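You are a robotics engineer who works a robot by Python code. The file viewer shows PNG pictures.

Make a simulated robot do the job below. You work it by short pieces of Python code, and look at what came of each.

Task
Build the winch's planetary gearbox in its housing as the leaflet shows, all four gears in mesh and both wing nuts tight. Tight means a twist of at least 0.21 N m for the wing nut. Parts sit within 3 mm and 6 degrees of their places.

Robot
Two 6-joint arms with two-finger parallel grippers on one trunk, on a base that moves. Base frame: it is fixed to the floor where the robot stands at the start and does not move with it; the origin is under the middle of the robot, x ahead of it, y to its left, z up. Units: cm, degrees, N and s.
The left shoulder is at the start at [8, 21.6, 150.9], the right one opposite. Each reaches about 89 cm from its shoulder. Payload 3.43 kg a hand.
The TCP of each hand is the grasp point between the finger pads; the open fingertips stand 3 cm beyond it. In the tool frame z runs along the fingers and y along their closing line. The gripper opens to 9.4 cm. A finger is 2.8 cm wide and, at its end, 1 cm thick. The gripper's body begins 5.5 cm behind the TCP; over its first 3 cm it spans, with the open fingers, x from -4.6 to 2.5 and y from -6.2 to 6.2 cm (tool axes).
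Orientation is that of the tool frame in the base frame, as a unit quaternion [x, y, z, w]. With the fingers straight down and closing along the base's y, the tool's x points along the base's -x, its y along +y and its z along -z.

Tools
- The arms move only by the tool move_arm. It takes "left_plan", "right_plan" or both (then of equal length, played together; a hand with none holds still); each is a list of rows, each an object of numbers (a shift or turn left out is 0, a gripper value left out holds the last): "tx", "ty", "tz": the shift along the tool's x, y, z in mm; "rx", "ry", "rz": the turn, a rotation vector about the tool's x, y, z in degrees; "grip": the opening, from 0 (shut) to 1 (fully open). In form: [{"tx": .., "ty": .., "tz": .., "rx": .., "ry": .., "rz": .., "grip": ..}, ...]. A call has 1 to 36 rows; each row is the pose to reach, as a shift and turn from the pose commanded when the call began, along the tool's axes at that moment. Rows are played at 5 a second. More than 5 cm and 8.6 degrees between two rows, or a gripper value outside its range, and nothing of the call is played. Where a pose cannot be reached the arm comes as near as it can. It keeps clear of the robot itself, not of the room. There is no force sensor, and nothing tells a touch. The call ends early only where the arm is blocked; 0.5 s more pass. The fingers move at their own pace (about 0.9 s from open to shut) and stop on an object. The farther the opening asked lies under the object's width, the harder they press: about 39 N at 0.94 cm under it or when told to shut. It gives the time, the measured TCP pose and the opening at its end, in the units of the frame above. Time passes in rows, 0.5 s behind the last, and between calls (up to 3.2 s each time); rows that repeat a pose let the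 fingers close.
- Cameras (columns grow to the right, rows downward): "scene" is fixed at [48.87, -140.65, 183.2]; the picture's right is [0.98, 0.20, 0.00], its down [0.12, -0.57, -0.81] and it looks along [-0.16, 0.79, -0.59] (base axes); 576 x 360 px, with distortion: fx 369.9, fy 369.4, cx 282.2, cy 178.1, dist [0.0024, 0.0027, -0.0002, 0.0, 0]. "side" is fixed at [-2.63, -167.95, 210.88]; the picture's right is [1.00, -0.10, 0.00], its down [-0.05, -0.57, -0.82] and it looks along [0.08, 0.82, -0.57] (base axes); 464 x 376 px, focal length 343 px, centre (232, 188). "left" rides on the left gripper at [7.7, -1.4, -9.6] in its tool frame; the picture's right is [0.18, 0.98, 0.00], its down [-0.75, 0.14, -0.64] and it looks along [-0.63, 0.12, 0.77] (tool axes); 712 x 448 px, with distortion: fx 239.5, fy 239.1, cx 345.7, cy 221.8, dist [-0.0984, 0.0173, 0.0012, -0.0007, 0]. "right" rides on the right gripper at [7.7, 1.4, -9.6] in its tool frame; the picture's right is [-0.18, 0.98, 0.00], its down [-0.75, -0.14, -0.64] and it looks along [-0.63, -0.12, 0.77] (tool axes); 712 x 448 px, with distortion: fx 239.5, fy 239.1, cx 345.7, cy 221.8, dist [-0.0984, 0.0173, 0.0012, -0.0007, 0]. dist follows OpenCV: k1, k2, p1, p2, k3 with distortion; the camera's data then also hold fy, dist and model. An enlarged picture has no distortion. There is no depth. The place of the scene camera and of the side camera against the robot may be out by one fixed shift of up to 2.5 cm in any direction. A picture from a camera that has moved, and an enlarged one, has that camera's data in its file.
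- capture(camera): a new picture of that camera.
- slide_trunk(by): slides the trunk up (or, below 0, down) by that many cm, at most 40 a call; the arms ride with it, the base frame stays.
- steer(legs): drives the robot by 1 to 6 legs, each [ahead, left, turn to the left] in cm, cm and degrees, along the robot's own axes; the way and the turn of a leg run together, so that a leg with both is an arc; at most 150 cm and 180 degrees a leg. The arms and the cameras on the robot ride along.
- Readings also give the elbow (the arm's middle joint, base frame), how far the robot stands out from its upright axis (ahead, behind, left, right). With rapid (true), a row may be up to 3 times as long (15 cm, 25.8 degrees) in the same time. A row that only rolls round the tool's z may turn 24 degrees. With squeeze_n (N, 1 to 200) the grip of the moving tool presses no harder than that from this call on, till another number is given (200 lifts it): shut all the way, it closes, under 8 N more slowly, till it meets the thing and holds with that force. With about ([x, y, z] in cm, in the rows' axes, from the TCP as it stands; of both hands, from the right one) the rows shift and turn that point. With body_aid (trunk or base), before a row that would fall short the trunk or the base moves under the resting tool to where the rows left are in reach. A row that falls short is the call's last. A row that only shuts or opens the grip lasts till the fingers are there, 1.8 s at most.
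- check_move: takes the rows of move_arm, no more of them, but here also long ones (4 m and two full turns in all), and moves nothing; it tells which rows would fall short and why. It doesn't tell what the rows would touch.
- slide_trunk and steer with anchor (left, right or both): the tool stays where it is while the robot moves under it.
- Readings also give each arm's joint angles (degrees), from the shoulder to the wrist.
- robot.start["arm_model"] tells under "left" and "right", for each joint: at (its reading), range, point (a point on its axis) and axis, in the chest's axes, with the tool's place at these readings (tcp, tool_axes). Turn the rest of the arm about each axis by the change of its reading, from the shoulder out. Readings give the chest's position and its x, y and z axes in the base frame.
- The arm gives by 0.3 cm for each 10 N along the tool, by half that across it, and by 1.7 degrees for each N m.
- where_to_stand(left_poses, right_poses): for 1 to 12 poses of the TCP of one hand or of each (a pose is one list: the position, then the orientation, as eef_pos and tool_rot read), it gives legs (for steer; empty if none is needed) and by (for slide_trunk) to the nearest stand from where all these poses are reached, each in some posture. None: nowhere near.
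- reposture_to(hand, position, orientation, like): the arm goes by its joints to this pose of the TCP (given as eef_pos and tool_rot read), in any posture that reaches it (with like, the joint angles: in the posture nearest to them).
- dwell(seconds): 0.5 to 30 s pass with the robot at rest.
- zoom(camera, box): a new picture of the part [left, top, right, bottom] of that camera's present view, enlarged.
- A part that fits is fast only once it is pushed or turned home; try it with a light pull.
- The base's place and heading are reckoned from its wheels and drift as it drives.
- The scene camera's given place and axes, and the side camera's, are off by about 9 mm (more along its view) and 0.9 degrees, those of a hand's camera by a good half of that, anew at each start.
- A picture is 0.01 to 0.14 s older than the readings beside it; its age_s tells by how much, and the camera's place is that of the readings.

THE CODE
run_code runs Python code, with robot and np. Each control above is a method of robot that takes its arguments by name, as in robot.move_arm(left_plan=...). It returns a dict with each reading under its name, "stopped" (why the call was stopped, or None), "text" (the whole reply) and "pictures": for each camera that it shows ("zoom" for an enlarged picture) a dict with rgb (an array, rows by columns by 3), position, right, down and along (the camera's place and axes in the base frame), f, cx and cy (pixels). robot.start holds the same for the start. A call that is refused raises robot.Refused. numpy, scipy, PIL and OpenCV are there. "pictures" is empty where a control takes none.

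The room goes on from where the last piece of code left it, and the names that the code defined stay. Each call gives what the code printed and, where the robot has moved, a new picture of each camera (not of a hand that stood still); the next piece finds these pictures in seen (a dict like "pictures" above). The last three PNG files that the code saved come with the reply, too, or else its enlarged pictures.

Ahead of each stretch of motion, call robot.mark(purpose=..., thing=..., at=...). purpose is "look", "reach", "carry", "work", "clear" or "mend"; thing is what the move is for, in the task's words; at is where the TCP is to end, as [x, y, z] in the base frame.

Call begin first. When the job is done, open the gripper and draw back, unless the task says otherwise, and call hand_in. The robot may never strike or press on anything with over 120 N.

Request:
begin()

```text
The code runs in /workdir/runs/start0.
t: 0.0
left_eef_pos: [59.98, 15.03, 110.45]
left_tool_rot: [0.0, 1.0, 0.0, 0.0]
left_grip_width: 9.39
left_joint angles: [-7.3, 30.8, 0.0, 82.6, 0.0, -113.4, 7.2]
left_elbow: [29.49, 18.99, 121.62]
right_eef_pos: [51.62, -40.93, 100.01]
right_tool_rot: [-0.001, 1.0, -0.001, 0.0]
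right_grip_width: 9.4
right_joint angles: [23.9, 19.9, 0.0, 81.2, 0.0, -101.1, -23.9]
right_elbow: [22.26, -28.09, 117.9]
trunk travel left (down, up): [-84.0, 0.0]
robot x, y, heading: [-0.18, 0.01, 0.1]
stands out: [64.6, 33.2, 30.4, 47.1]
chest position: [0.17, 0.08, 150.84]
chest axes: [[1.0, 0.0, -0.0003], [0.0, 1.0, 0.0001], [0.0003, -0.0001, 1.0]]
at 0 s; pictures: scene, right, left, side
```

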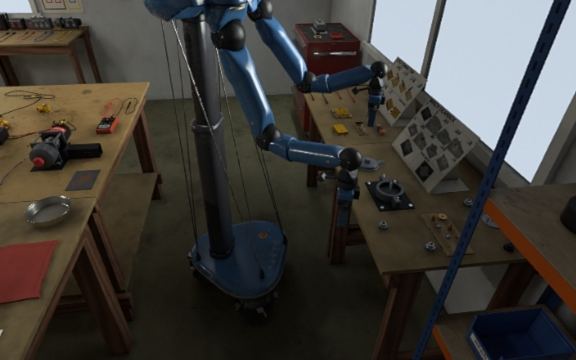

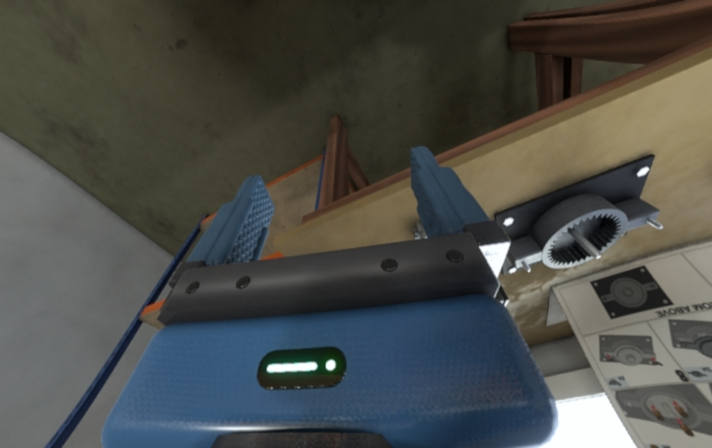

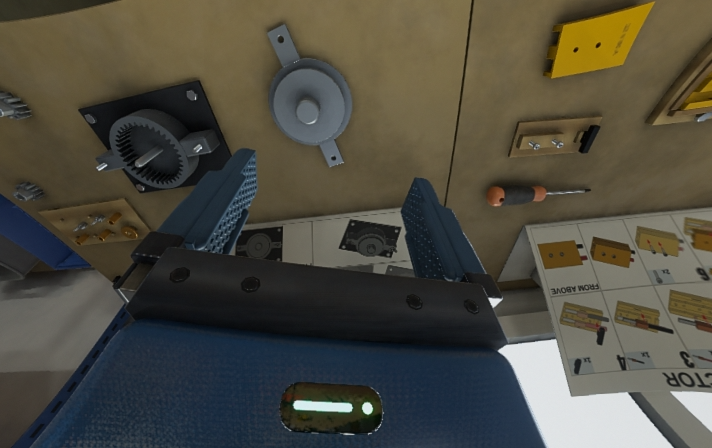

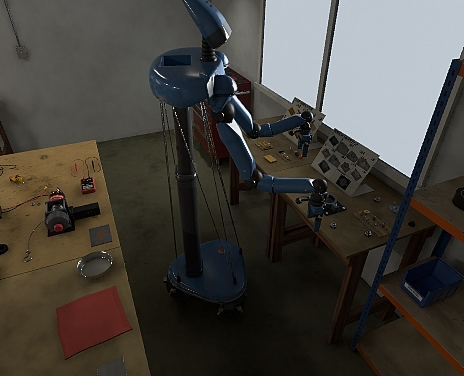

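```python
import numpy as np, cv2, json
from PIL import Image
print(robot.start.keys())
for k,v in robot.start['pictures'].items():
    print(k,{a:b for a,b in v.items() if a!='rgb'})
def Z(cam,box,name):
    r=robot.zoom(camera=cam,box=box)
    p=r['pictures']['zoom']
    Image.fromarray(p['rgb']).save(name)
    print(name,p['rgb'].shape,{a:b for a,b in p.items() if a!='rgb'})
    return p
z1=Z('scene',[385,90,485,200],'a.png')
z2=Z('scene',[350,150,490,270],'b.png')
z3=Z('side',[305,125,385,205],'c.png')
print(robot.start['arm_model'])
```

```text
dict_keys(['stopped', 'text', 't', 'left_eef_pos', 'left_tool_rot', 'left_grip_width', 'left_joint angles', 'left_elbow', 'right_eef_pos', 'right_tool_rot', 'right_grip_width', 'right_joint angles', 'right_elbow', 'trunk travel left (down, up)', 'robot x, y, heading', 'stands out', 'chest position', 'chest axes', 'pictures', 'arm_model'])
scene {'position': array([  48.87, -140.65,  183.2 ]), 'right': array([0.9795, 0.2016, 0.    ]), 'down': array([ 0.1182, -0.5744, -0.81  ]), 'along': array([-0.1633,  0.7934, -0.5864]), 'f': 369.9, 'cx': 282.2, 'cy': 178.1, 'fy': 369.4, 'dist': array([ 0.0024,  0.0027, -0.0002,  0.    ,  0.    ]), 'model': 'radial', 'age_s': 0.082}
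right {'position': array([ 43.94, -39.57, 109.65]), 'right': array([1.855e-01, 9.826e-01, 8.000e-04]), 'down': array([ 0.753 , -0.1427,  0.6423]), 'along': array([ 0.6313, -0.1186, -0.7664]), 'f': 239.5, 'cx': 345.7, 'cy': 221.8, 'fy': 239.1, 'dist': array([-0.0984,  0.0173,  0.0012, -0.0007,  0.    ]), 'model': 'radial', 'age_s': 0.088}
left {'position': array([ 52.33,  13.59, 119.93]), 'right': array([-1.822e-01,  9.832e-01, -4.000e-04]), 'down': array([0.7537, 0.1398, 0.6421]), 'along': array([ 0.6315,  0.1167, -0.7666]), 'f': 239.5, 'cx': 345.7, 'cy': 221.8, 'fy': 239.1, 'dist': array([-0.0984,  0.0173,  0.0012, -0.0007,  0.    ]), 'model': 'radial', 'age_s': 0.086}
side {'position': array([  -2.63, -167.95,  210.88]), 'right': array([ 0.9955, -0.0952,  0.    ]), 'down': array([-0.0542, -0.5668, -0.822 ]), 'along': array([ 0.0782,  0.8183, -0.5694]), 'f': 342.9, 'cx': 232.0, 'cy': 188.0, 'age_s': 0.084}
a.png (358, 576, 3) {'position': array([  48.87, -140.65,  183.2 ]), 'right': array([0.9795, 0.2016, 0.    ]), 'down': array([ 0.1182, -0.5744, -0.81  ]), 'along': array([-0.1633,  0.7934, -0.5864]), 'f': 1204.2, 'cx': -209.1, 'cy': 287.0, 'age_s': 0.082}
b.png (358, 576, 3) {'position': array([  48.87, -140.65,  183.2 ]), 'right': array([0.9795, 0.2016, 0.    ]), 'down': array([ 0.1182, -0.5744, -0.81  ]), 'along': array([-0.1633,  0.7934, -0.5864]), 'f': 1103.4, 'cx': -122.8, 'cy': 83.7, 'age_s': 0.082}
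c.png (376, 464, 3) {'position': array([  -2.63, -167.95,  210.88]), 'right': array([ 0.9955, -0.0952,  0.    ]), 'down': array([-0.0542, -0.5668, -0.822 ]), 'along': array([ 0.0782,  0.8183, -0.5694]), 'f': 1611.6, 'cx': -299.1, 'cy': 296.1, 'age_s': 0.084}
{'left': {'at': [-7.27, 30.8, 0.0, 82.64, -0.04, -113.42, 7.18], 'range': [[-107.0, 107.0], [-66.0, 124.0], [0.0, 0.0], [2.0, 147.0], [-164.0, 164.0], [-115.0, 115.0], [-172.0, 172.0]], 'point': [[7.96, 21.57, 10.21], [7.96, 21.57, 0.02], [13.48, 20.87, -9.32], [29.53, 18.82, -29.21], [40.24, 17.46, -28.56], [59.89, 14.95, -19.97], [59.89, 14.95, -26.97]], 'axis': [[-0.0003, 0.0001, 1.0], [-0.1265, -0.992, 0.0], [0.0, 0.0, 0.0], [-0.1265, -0.992, 0.0], [-0.91, 0.116, -0.398], [-0.1262, -0.992, -0.0006], [-0.0006, -0.0005, 1.0]], 'slides': [False, False, False, False, False, False, False], 'tcp': [59.9, 14.96, -40.47], 'tool_axes': [[-1.0, 0.0012, -0.0006], [0.0012, 1.0, 0.0005], [0.0006, 0.0005, -1.0]]}, 'right': {'at': [23.95, 19.87, 0.0, 81.2, 0.0, -101.07, -23.95], 'range': [[-107.0, 107.0], [-66.0, 124.0], [0.0, 0.0], [2.0, 147.0], [-164.0, 164.0], [-115.0, 115.0], [-172.0, 172.0]], 'point': [[7.96, -21.55, 10.21], [7.96, -21.55, 0.02], [11.34, -23.05, -10.2], [22.41, -27.97, -32.8], [32.17, -32.31, -34.48], [51.54, -40.91, -30.33], [51.54, -40.91, -37.33]], 'axis': [[0.0003, -0.0001, -1.0], [-0.4059, -0.9139, -0.0001], [0.0, 0.0, 0.0], [-0.4059, -0.9139, -0.0001], [0.8969, -0.3983, 0.1923], [-0.4059, -0.9139, 0.0], [0.0002, -0.0001, -1.0]], 'slides': [False, False, False, False, False, False, False], 'tcp': [51.54, -40.91, -50.83], 'tool_axes': [[-1.0, 0.0, -0.0002], [0.0, 1.0, -0.0001], [0.0002, -0.0001, -1.0]]}}
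at 0 s; pictures: a.png, b.png, c.png
```

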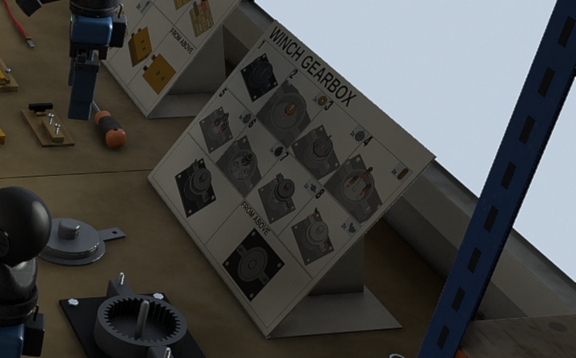

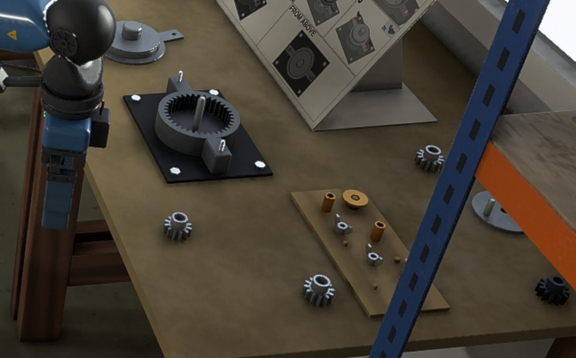

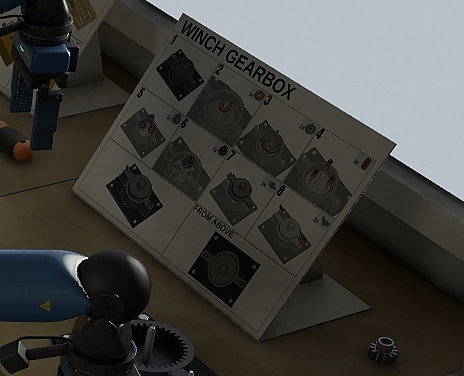

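```python
def up(p,name,s=2,gain=1.0):
    im=p['rgb'].astype(np.float32)*gain
    im=np.clip(im,0,255).astype(np.uint8)
    im=cv2.resize(im,None,fx=s,fy=s,interpolation=cv2.INTER_CUBIC)
    Image.fromarray(im).save(name)
def ZZ(cam,box,name,s=2,gain=1.0):
    p=robot.zoom(camera=cam,box=box)['pictures']['zoom']
    up(p,name,s,gain); return p
p=ZZ('side',[316,126,378,200],'a.png',3,1.8)
p=ZZ('scene',[395,98,490,157],'b.png',3,1.8)
p=ZZ('right',[540,250,712,448],'c.png',2,1.2)
```

```text
at 0 s; pictures: a.png, b.png, c.png
```

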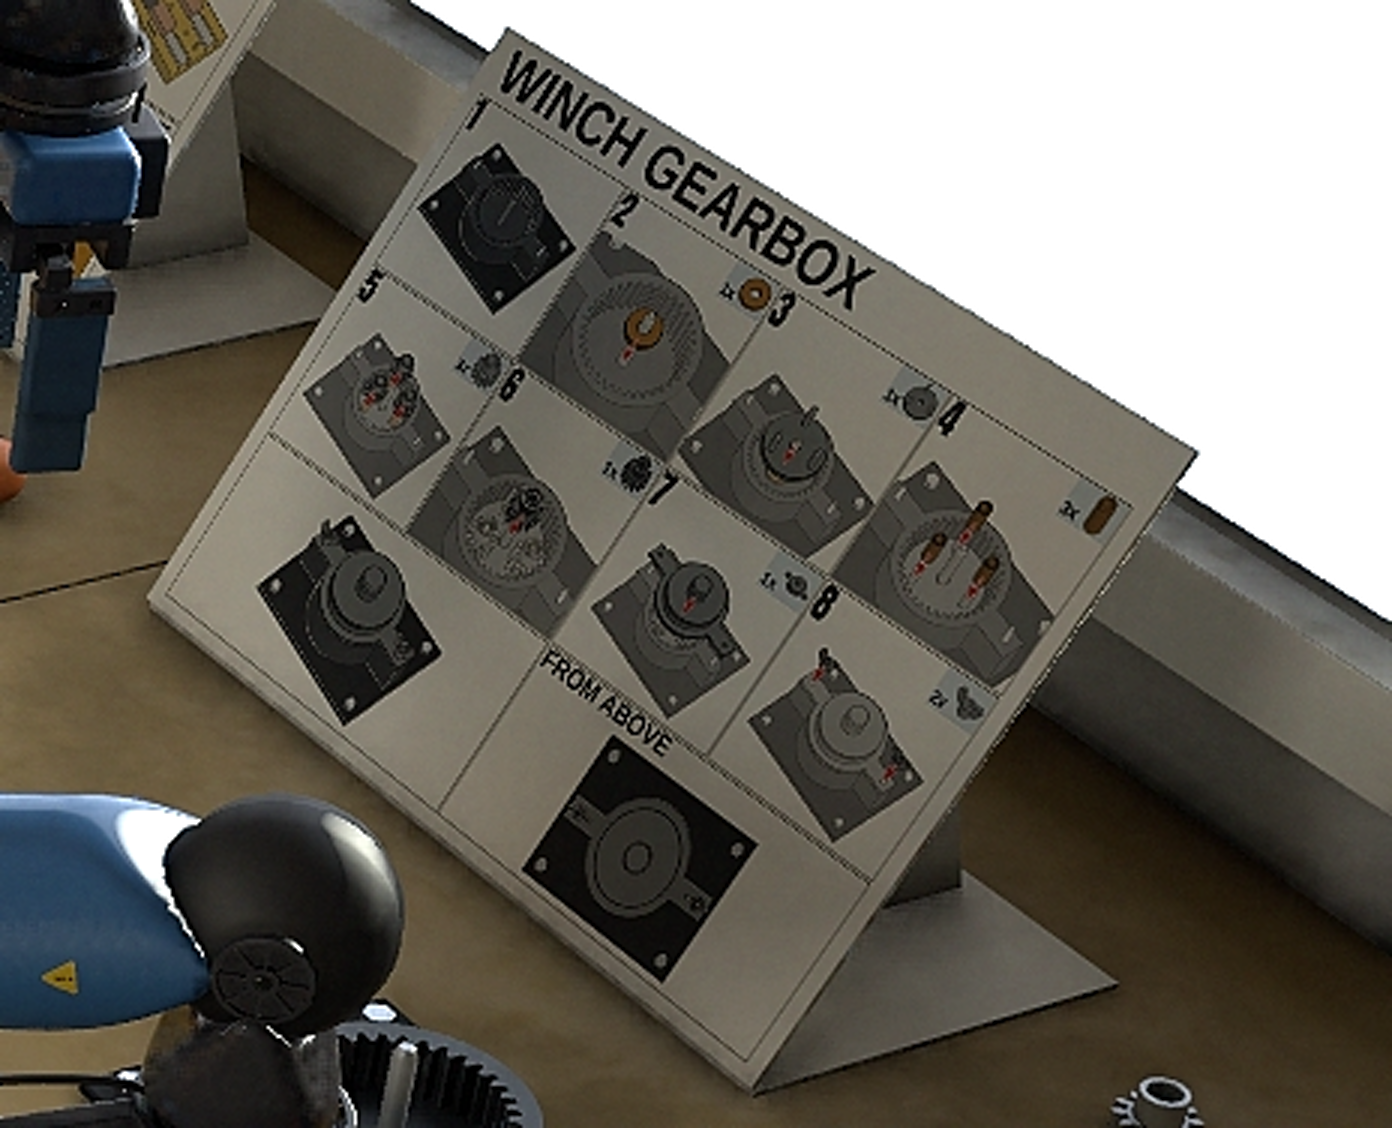

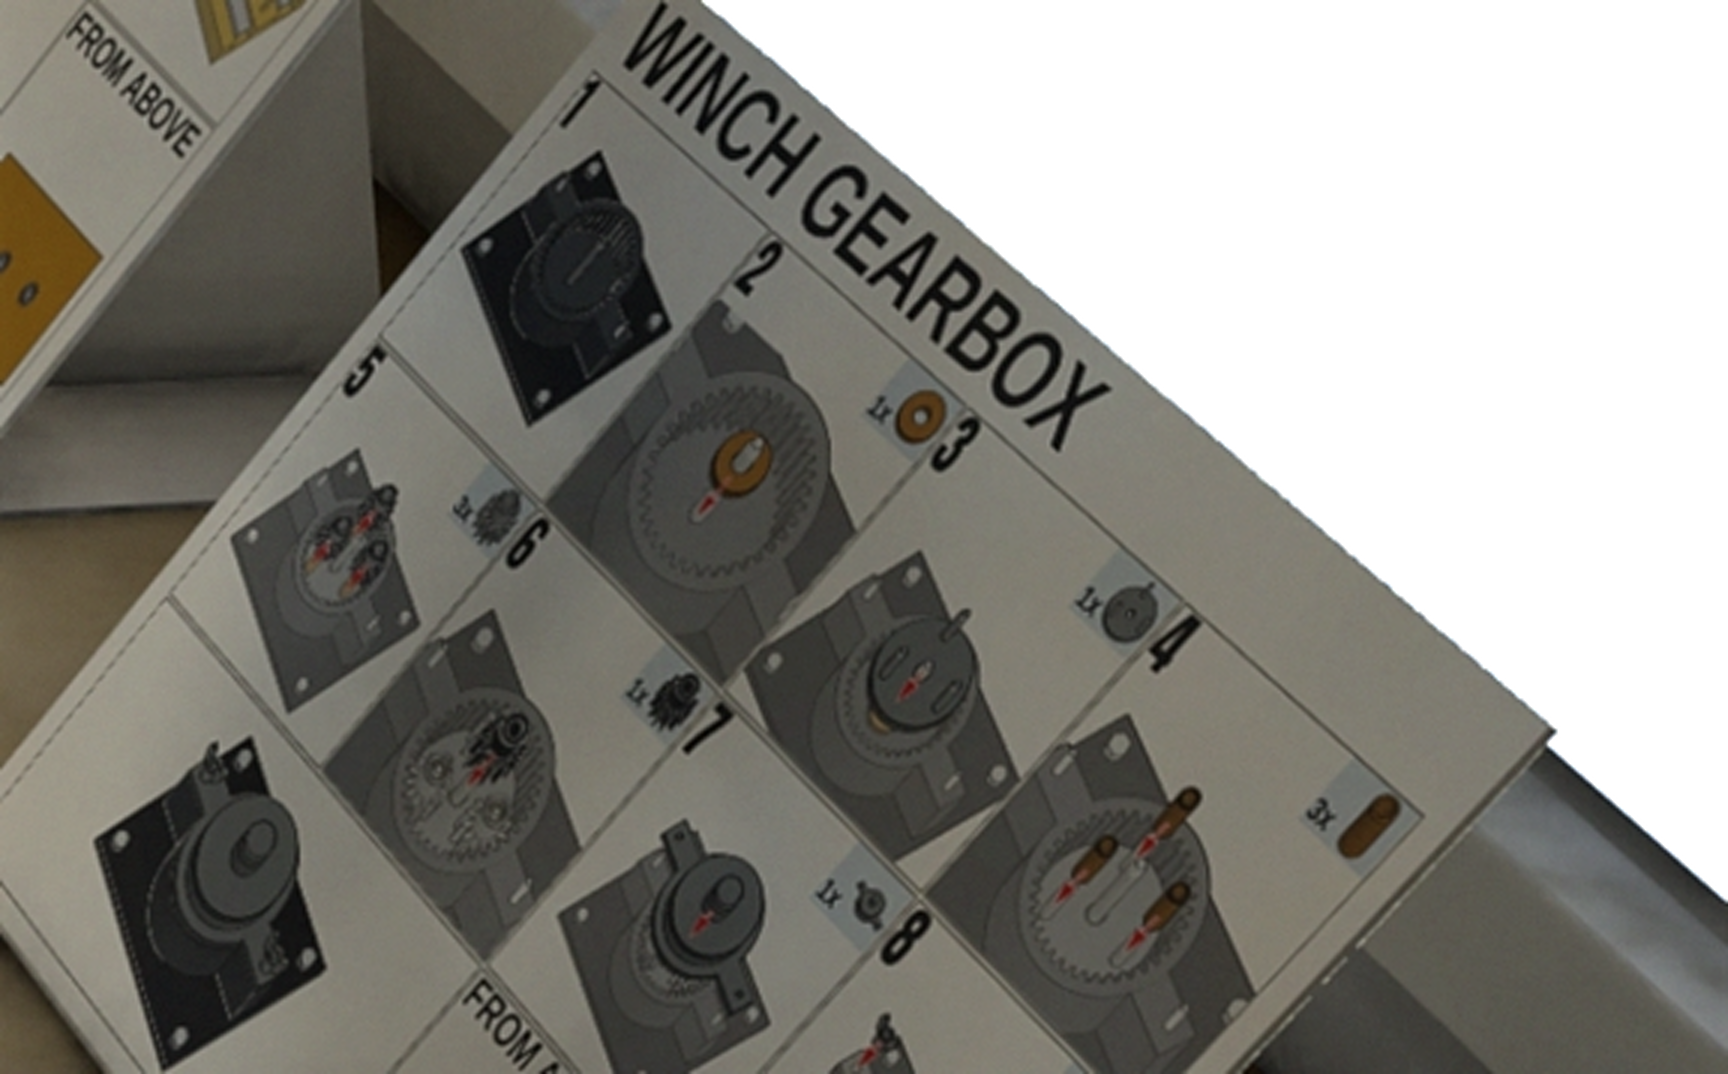

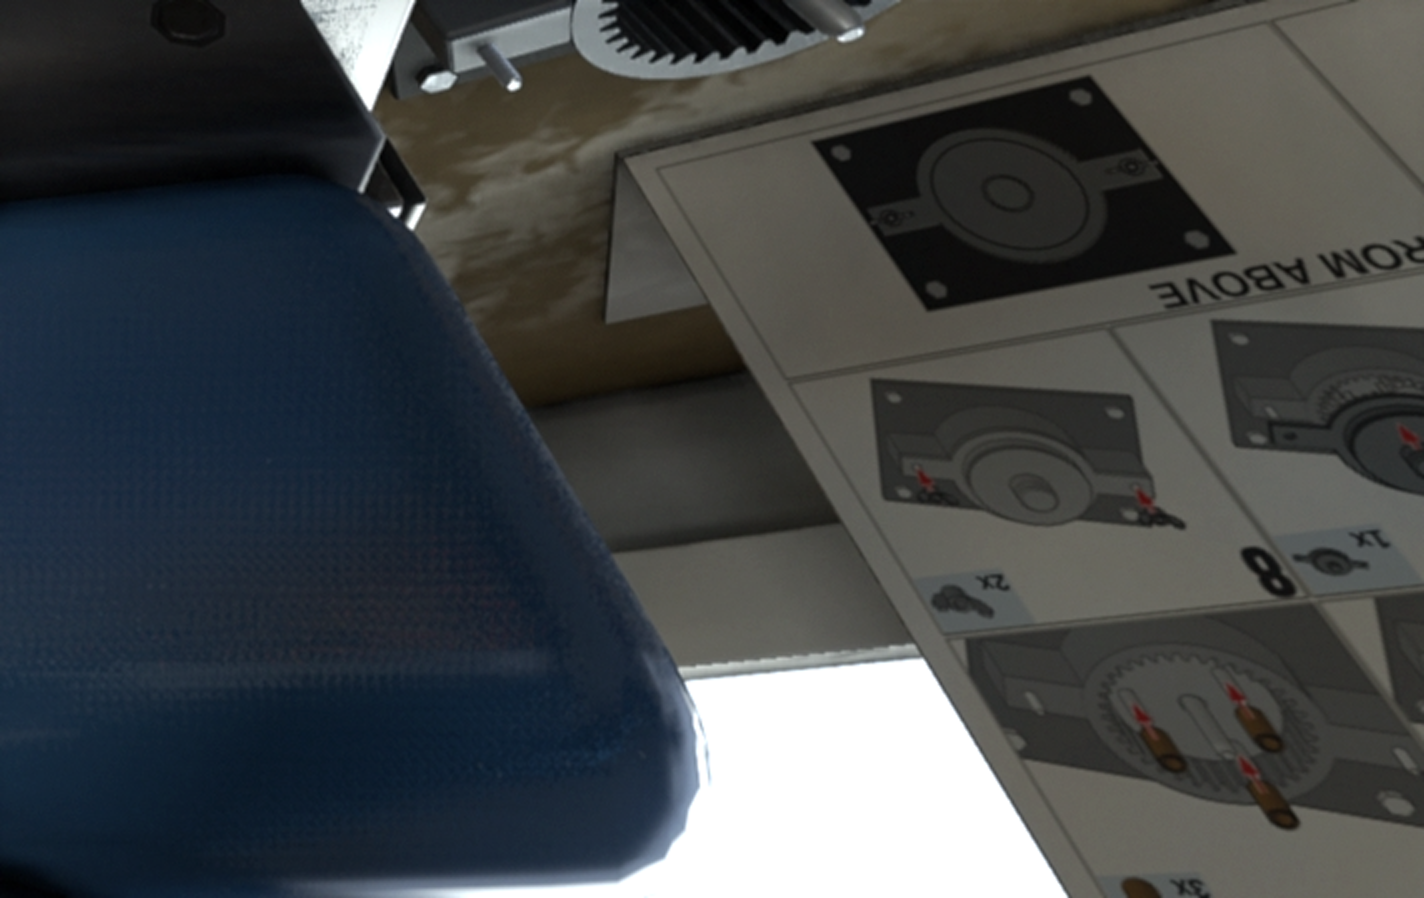

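```python
p1=ZZ('scene',[410,195,520,264],'a.png',3,1.5)
p2=ZZ('side',[335,190,425,255],'b.png',3,1.5)
p3=ZZ('left',[0,60,240,260],'c.png',2,1.2)
```

```text
at 0 s; pictures: a.png, b.png, c.png
```

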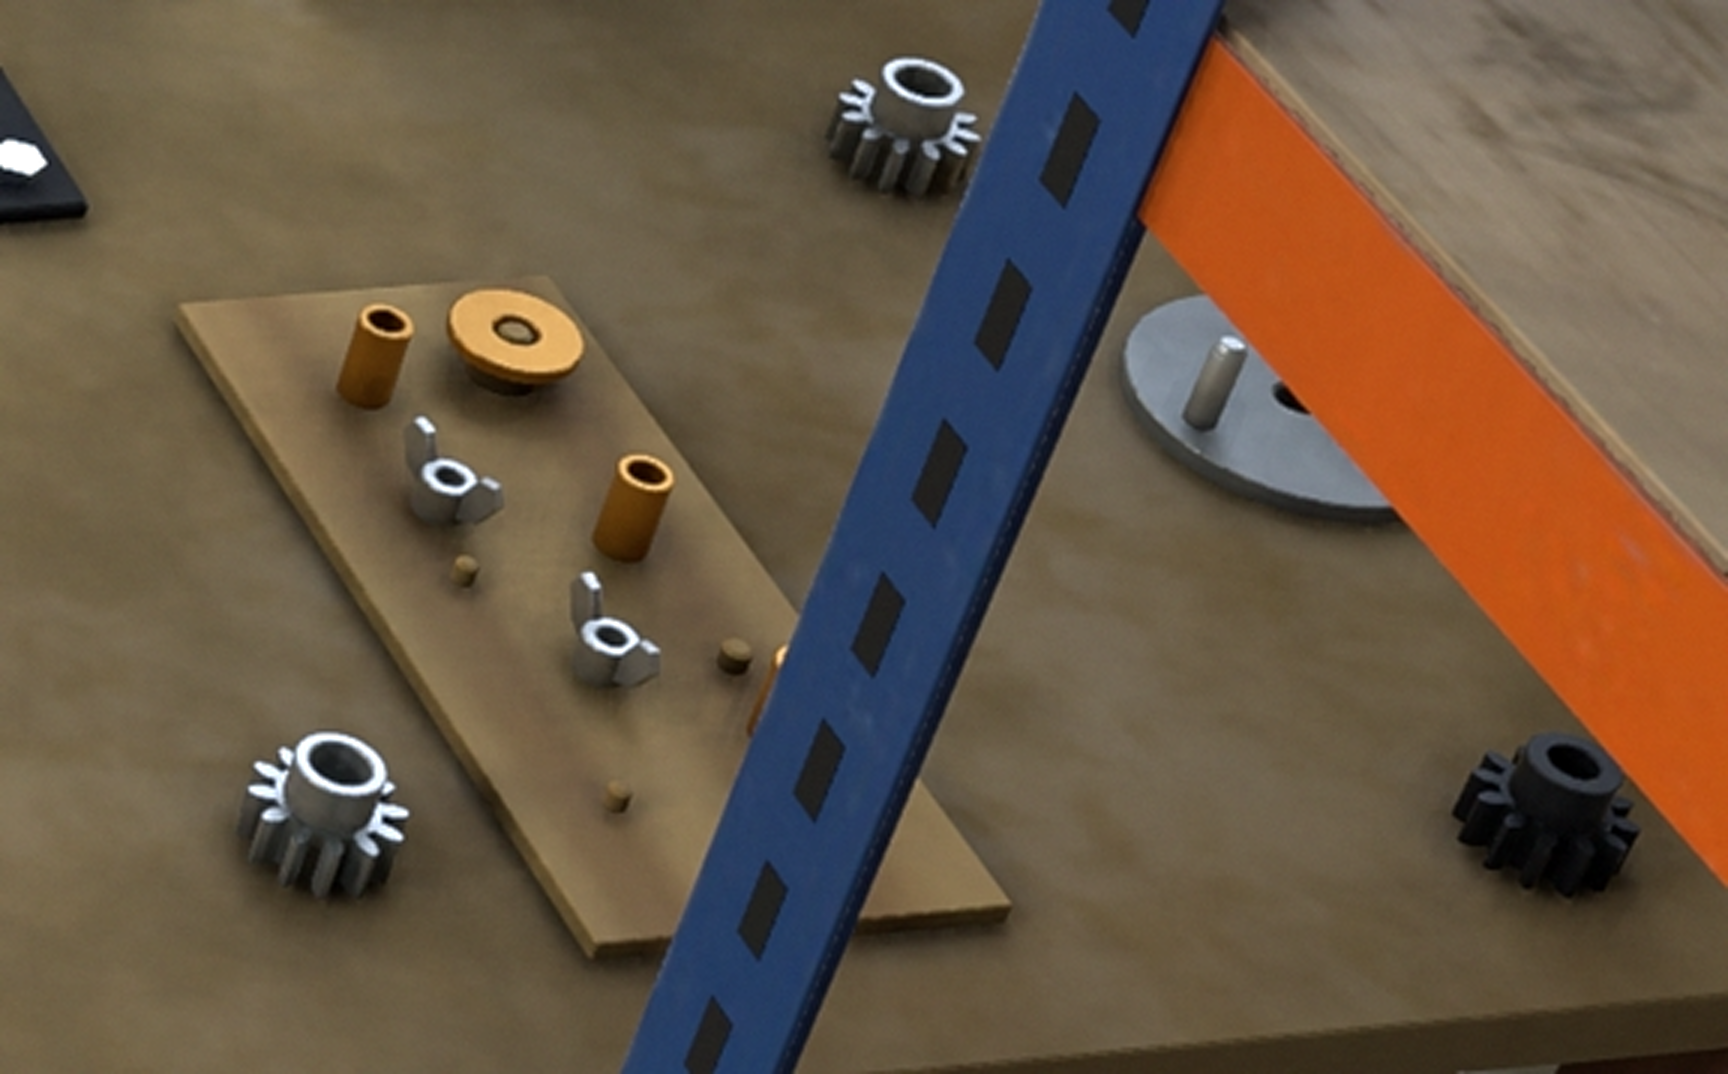

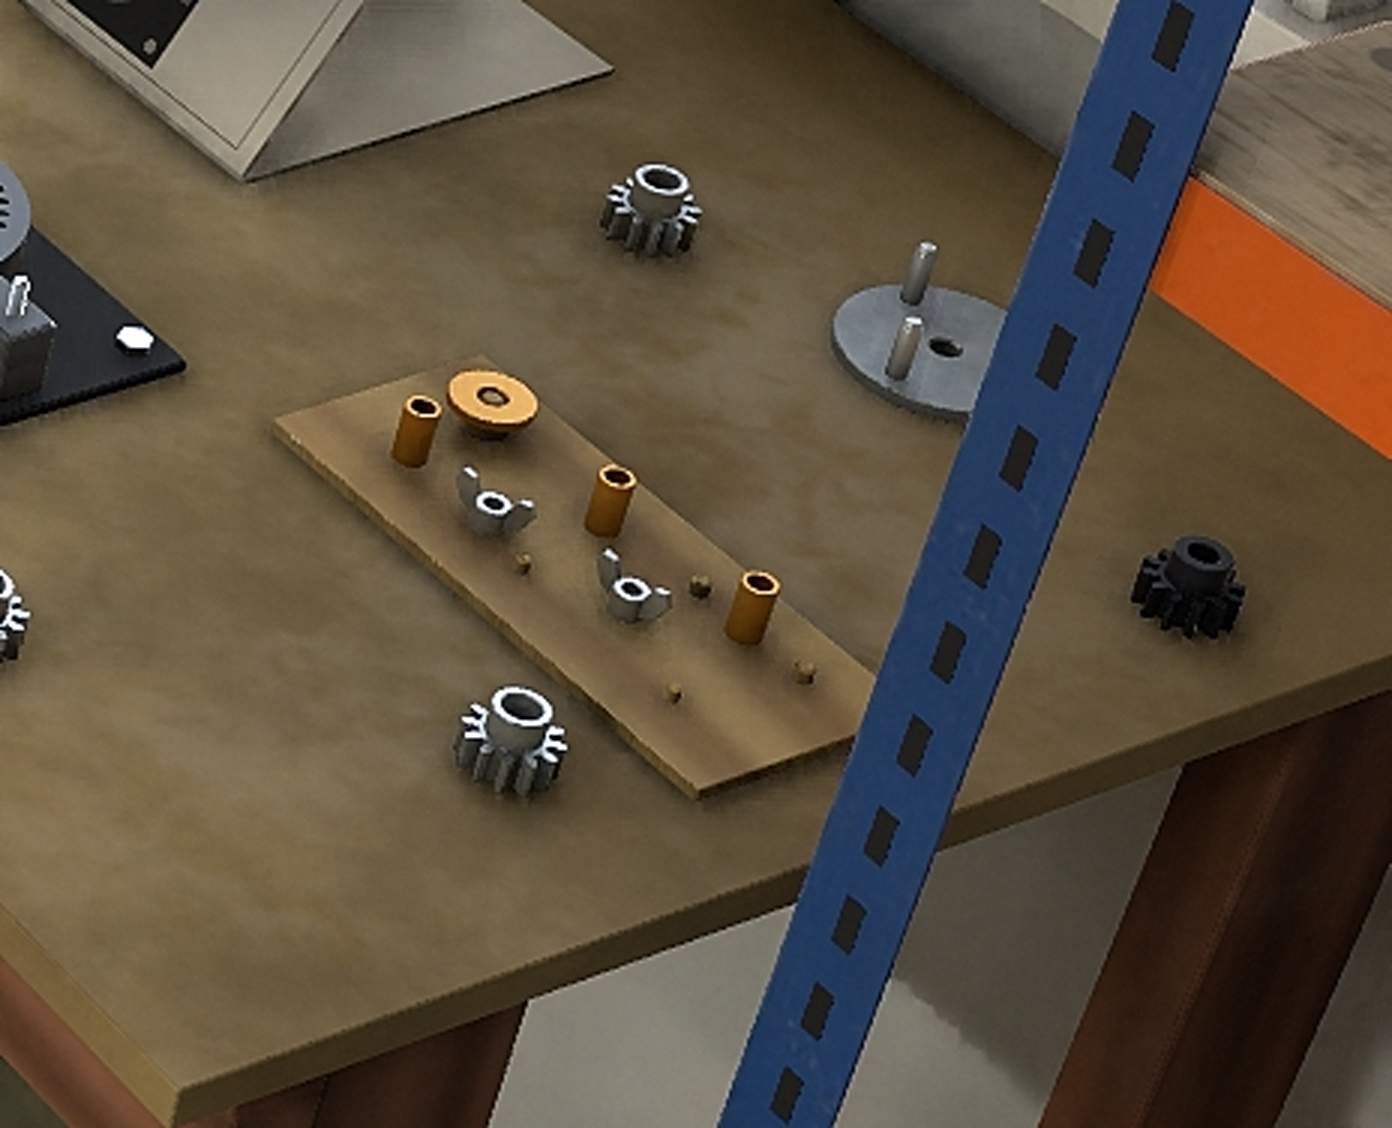

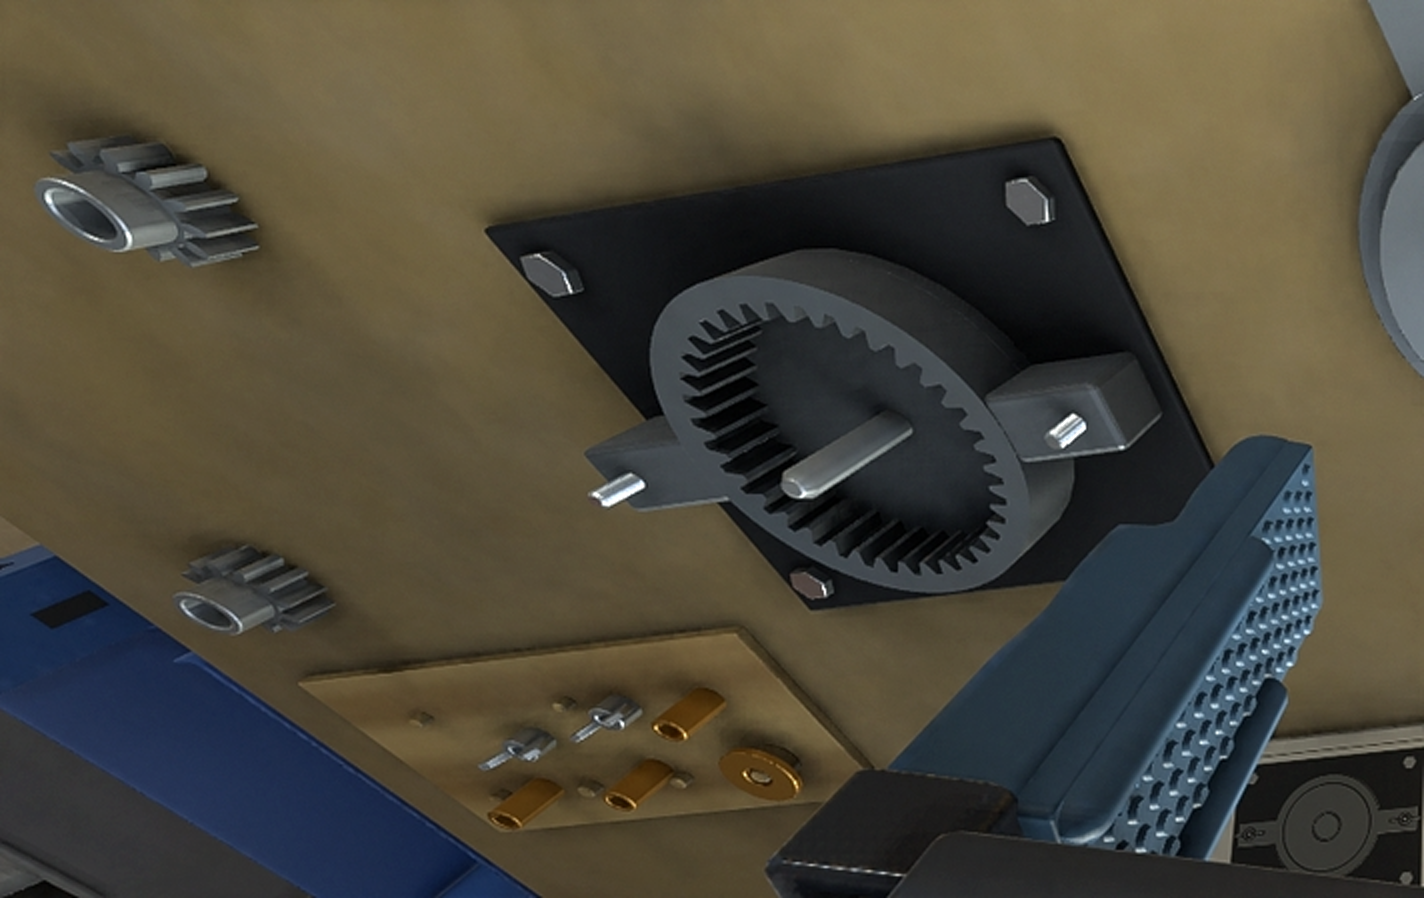

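```python
from scipy.spatial.transform import Rotation as Rot
from scipy.optimize import least_squares
np.set_printoptions(precision=3,suppress=True,linewidth=150)
PIC={}
def ZZ(cam,box,name,s=2,gain=1.0,key=None):
    p=robot.zoom(camera=cam,box=box)['pictures']['zoom']
    p=dict(p); p['s']=s; p['cam']=cam
    up(p,name,s,gain)
    if key: PIC[key]=p
    return p
p1['s']=3;p2['s']=3;p3['s']=2
PIC['sc_parts']=p1;PIC['sd_parts']=p2;PIC['L0_h']=p3
def ray(p,u,v):
    s=p.get('s',1)
    u=(u+0.5)/s-0.5; v=(v+0.5)/s-0.5
    if 'dist' in p:
        K=np.array([[p['f'],0,p['cx']],[0,p['fy'],p['cy']],[0,0,1]])
        x,y=cv2.undistortPointsIter(np.array([[[u,v]]],float),K,np.array(p['dist'],float),None,None,(3,100,1e-10))[0,0]
    else:
        x=(u-p['cx'])/p['f'];y=(v-p['cy'])/p['f']
    d=np.array(p['along'])+x*np.array(p['right'])+y*np.array(p['down'])
    return np.array(p['position'],float),d/np.linalg.norm(d)
def tri(obs):
    A=np.zeros((3,3));b=np.zeros(3);rs=[]
    for p,u,v in obs:
        o,d=ray(p,u,v);M=np.eye(3)-np.outer(d,d);A+=M;b+=M@o;rs.append((o,M))
    X=np.linalg.solve(A,b)
    return X,np.array([np.linalg.norm(M@(X-o)) for o,M in rs])
def onz(p,u,v,z):
    o,d=ray(p,u,v);return o+d*(z-o[2])/d[2]
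ZZ('scene',[355,170,425,214],'a.png',2,1.5,'sc_h')
ZZ('right',[480,140,680,290],'b.png',2,1.2,'R0_h')
ZZ('left',[230,10,400,180],'c.png',2,1.2,'L0_lid')
```

```text
at 0 s; pictures: a.png, b.png, c.png
```

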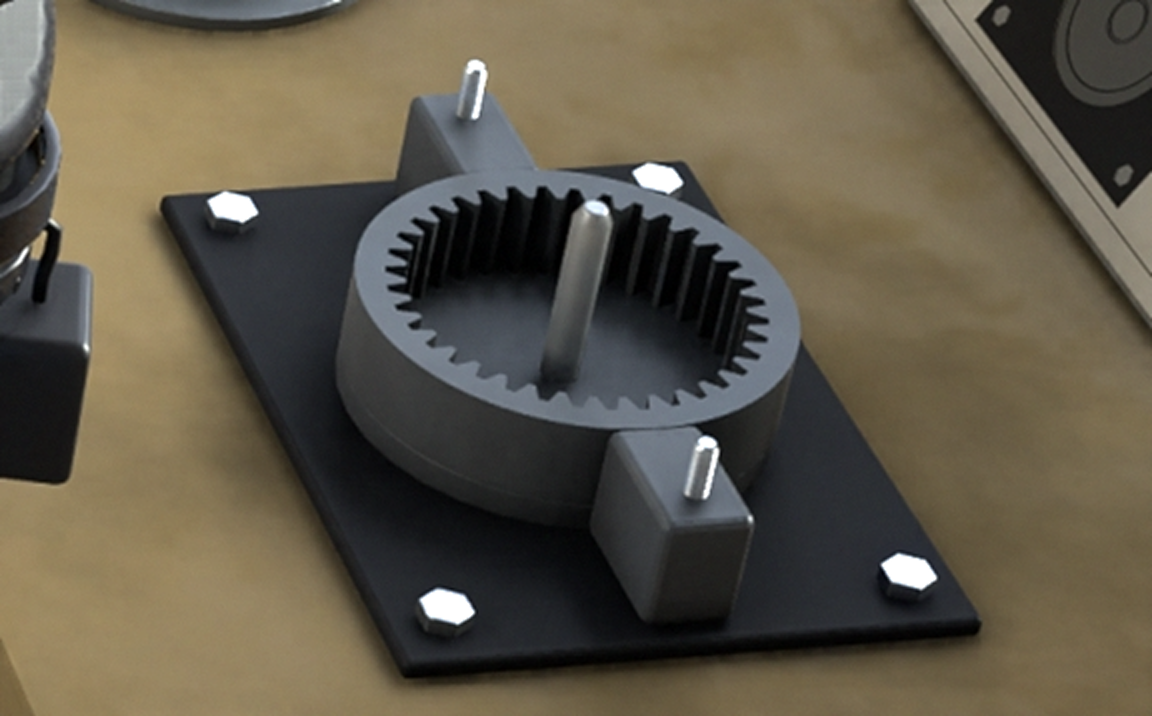

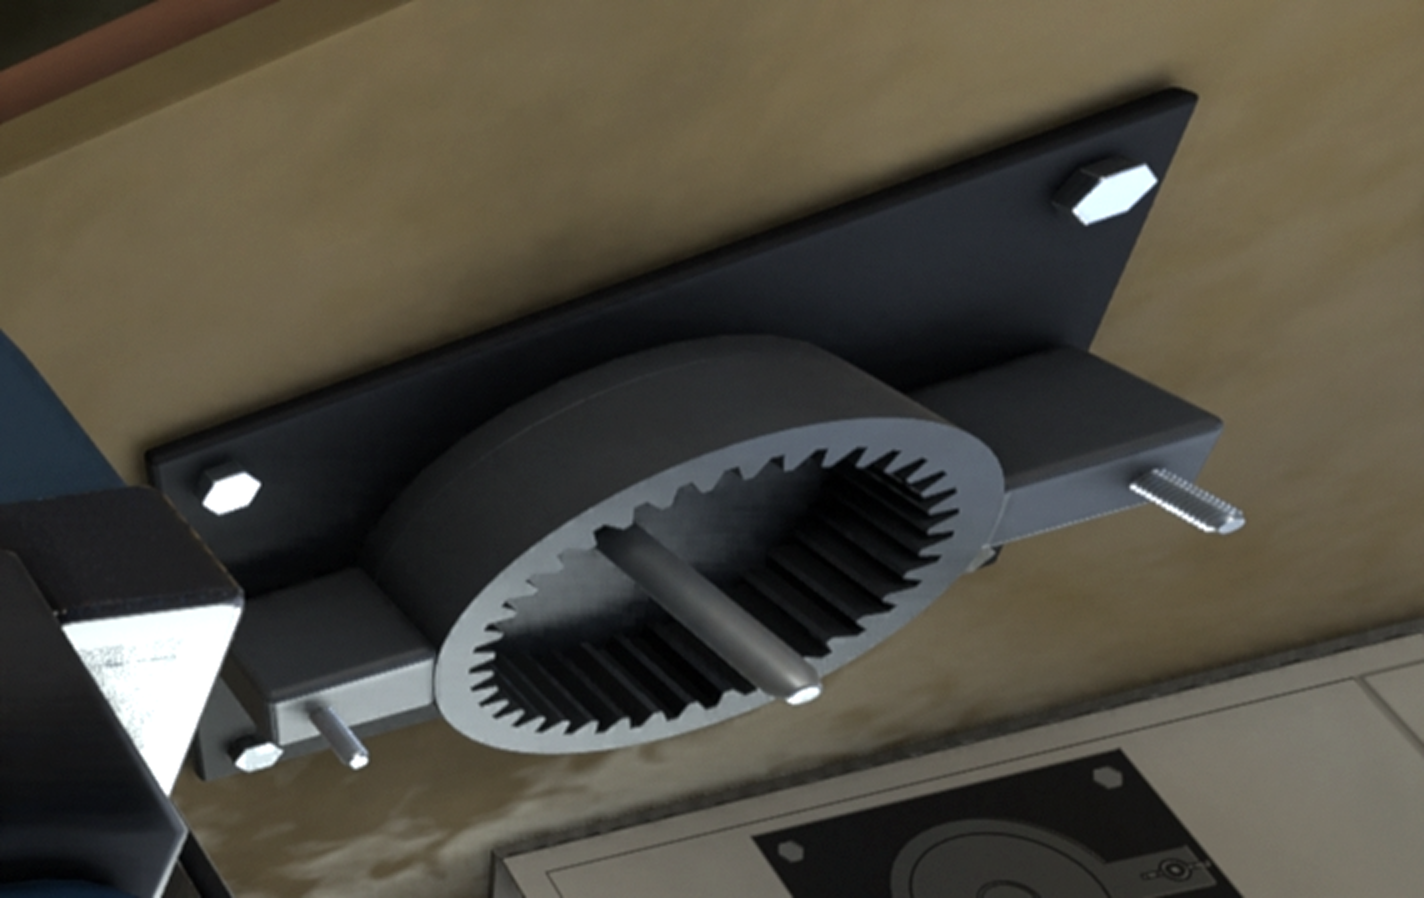

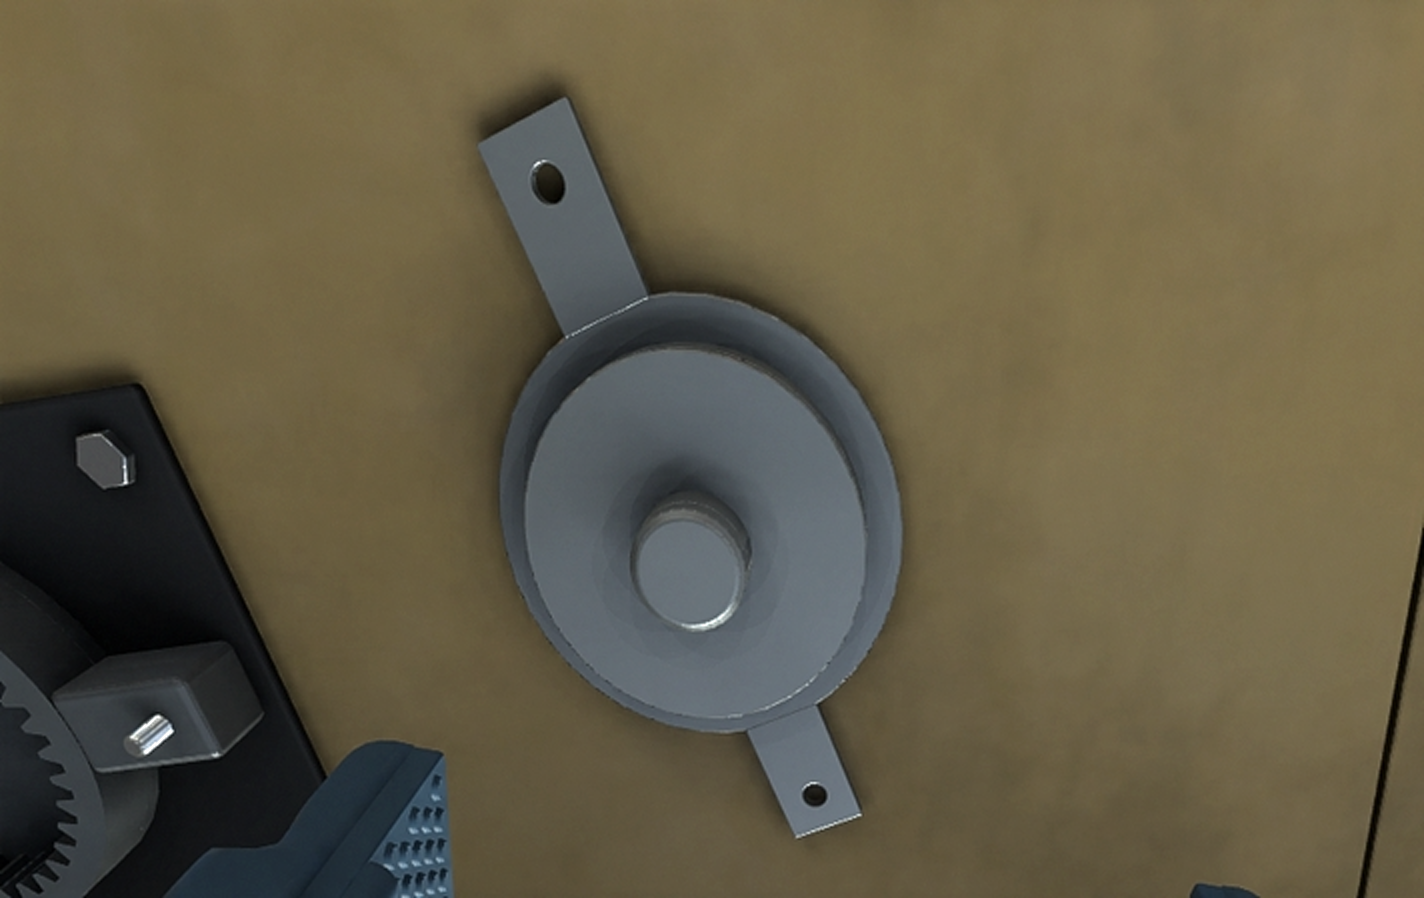

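```python
S=PIC['sc_h'];Rr=PIC['R0_h'];L=PIC['L0_h']
obs={
'shaft':[(S,594,208),(Rr,804,693),(L,795,488)],
'studL':[(S,475,65),(Rr,1234,523),(L,1056,438)],
'studR':[(S,707,442),(Rr,359,761),(L,598,499)],
'boltNL':[(S,232,207),(Rr,1114,194),(L,1026,201)],
'boltNR':[(S,445,607),(Rr,231,492),(L,545,273)],
'boltFR':[(S,908,571),(Rr,258,757),(L,808,584)],
}
for k,o in obs.items():
    print(k,*tri(o),'| hands',*tri(o[1:]))
A=PIC['sc_parts'];B=PIC['sd_parts']
o2={'washer':[(A,515,331),(B,492,396),(L,760,777)],
'bush1':[(A,386,321),(B,423,406),(L,670,730)],
'bush2':[(A,645,470),(B,618,475),(L,621,801)],
'bush3':[(B,761,582),(L,505,821)],
'pl_near':[(A,341,764),(B,521,706),(L,208,612)],
'pl_far':[(A,923,81),(B,661,179)],
'sun':[(A,1575,761),(B,1205,552)],
'carrpin':[(A,1231,345),(B,912,322)],
'nut1':[(A,449,476),(B,493,502)],'nut2':[(A,611,635),(B,631,589)]}
for k,o in o2.items(): print(k,*tri(o))
```

```text
shaft [ 69.449 -11.793  92.139] [1.281 0.748 0.906] | hands [ 70.501 -11.865  91.709] [0.135 0.135]
studL [66.945 -4.002 90.814] [1.389 0.841 0.853] | hands [67.98  -3.999 90.358] [0.054 0.054]
studR [ 71.882 -19.49   91.042] [1.088 0.642 0.854] | hands [ 72.901 -19.632  90.603] [0.118 0.118]
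boltNL [61.248 -5.707 86.463] [1.43  0.802 0.808] | hands [62.146 -5.698 86.046] [0.006 0.006]
boltNR [ 66.308 -21.751  86.748] [1.111 0.561 0.816] | hands [ 67.184 -21.845  86.322] [0.071 0.071]
boltFR [ 77.557 -17.988  86.742] [1.072 0.699 0.868] | hands [ 78.734 -18.134  86.191] [0.093 0.093]
washer [ 88.475 -22.774  87.954] [0.891 0.367 0.556]
bush1 [ 85.008 -24.264  88.941] [0.879 0.36  0.562]
bush2 [ 90.34  -28.693  88.929] [0.791 0.359 0.449]
bush3 [ 93.043 -34.577  89.178] [0.069 0.069]
pl_near [ 82.149 -39.803  88.512] [0.713 0.309 0.494]
pl_far [ 98.423 -14.02   90.52 ] [0.576 0.576]
sun [107.482 -36.965  90.853] [0.372 0.372]
carrpin [103.346 -23.903  91.007] [0.49 0.49]
nut1 [ 85.053 -30.398  89.274] [0.498 0.498]
nut2 [ 87.997 -35.205  89.185] [0.426 0.426]
at 0 s; pictures: none, as the robot has not moved
```

```python
ZZ('scene',[170,140,470,330],'a.png',2,2.0,'sc_floor')
ZZ('side',[150,130,440,365],'b.png',3,2.0,'sd_floor')
ZZ('right',[250,0,712,290],'c.png',2,1.5,'R0_floor')
```

```text
at 0 s; pictures: a.png, b.png, c.png
```

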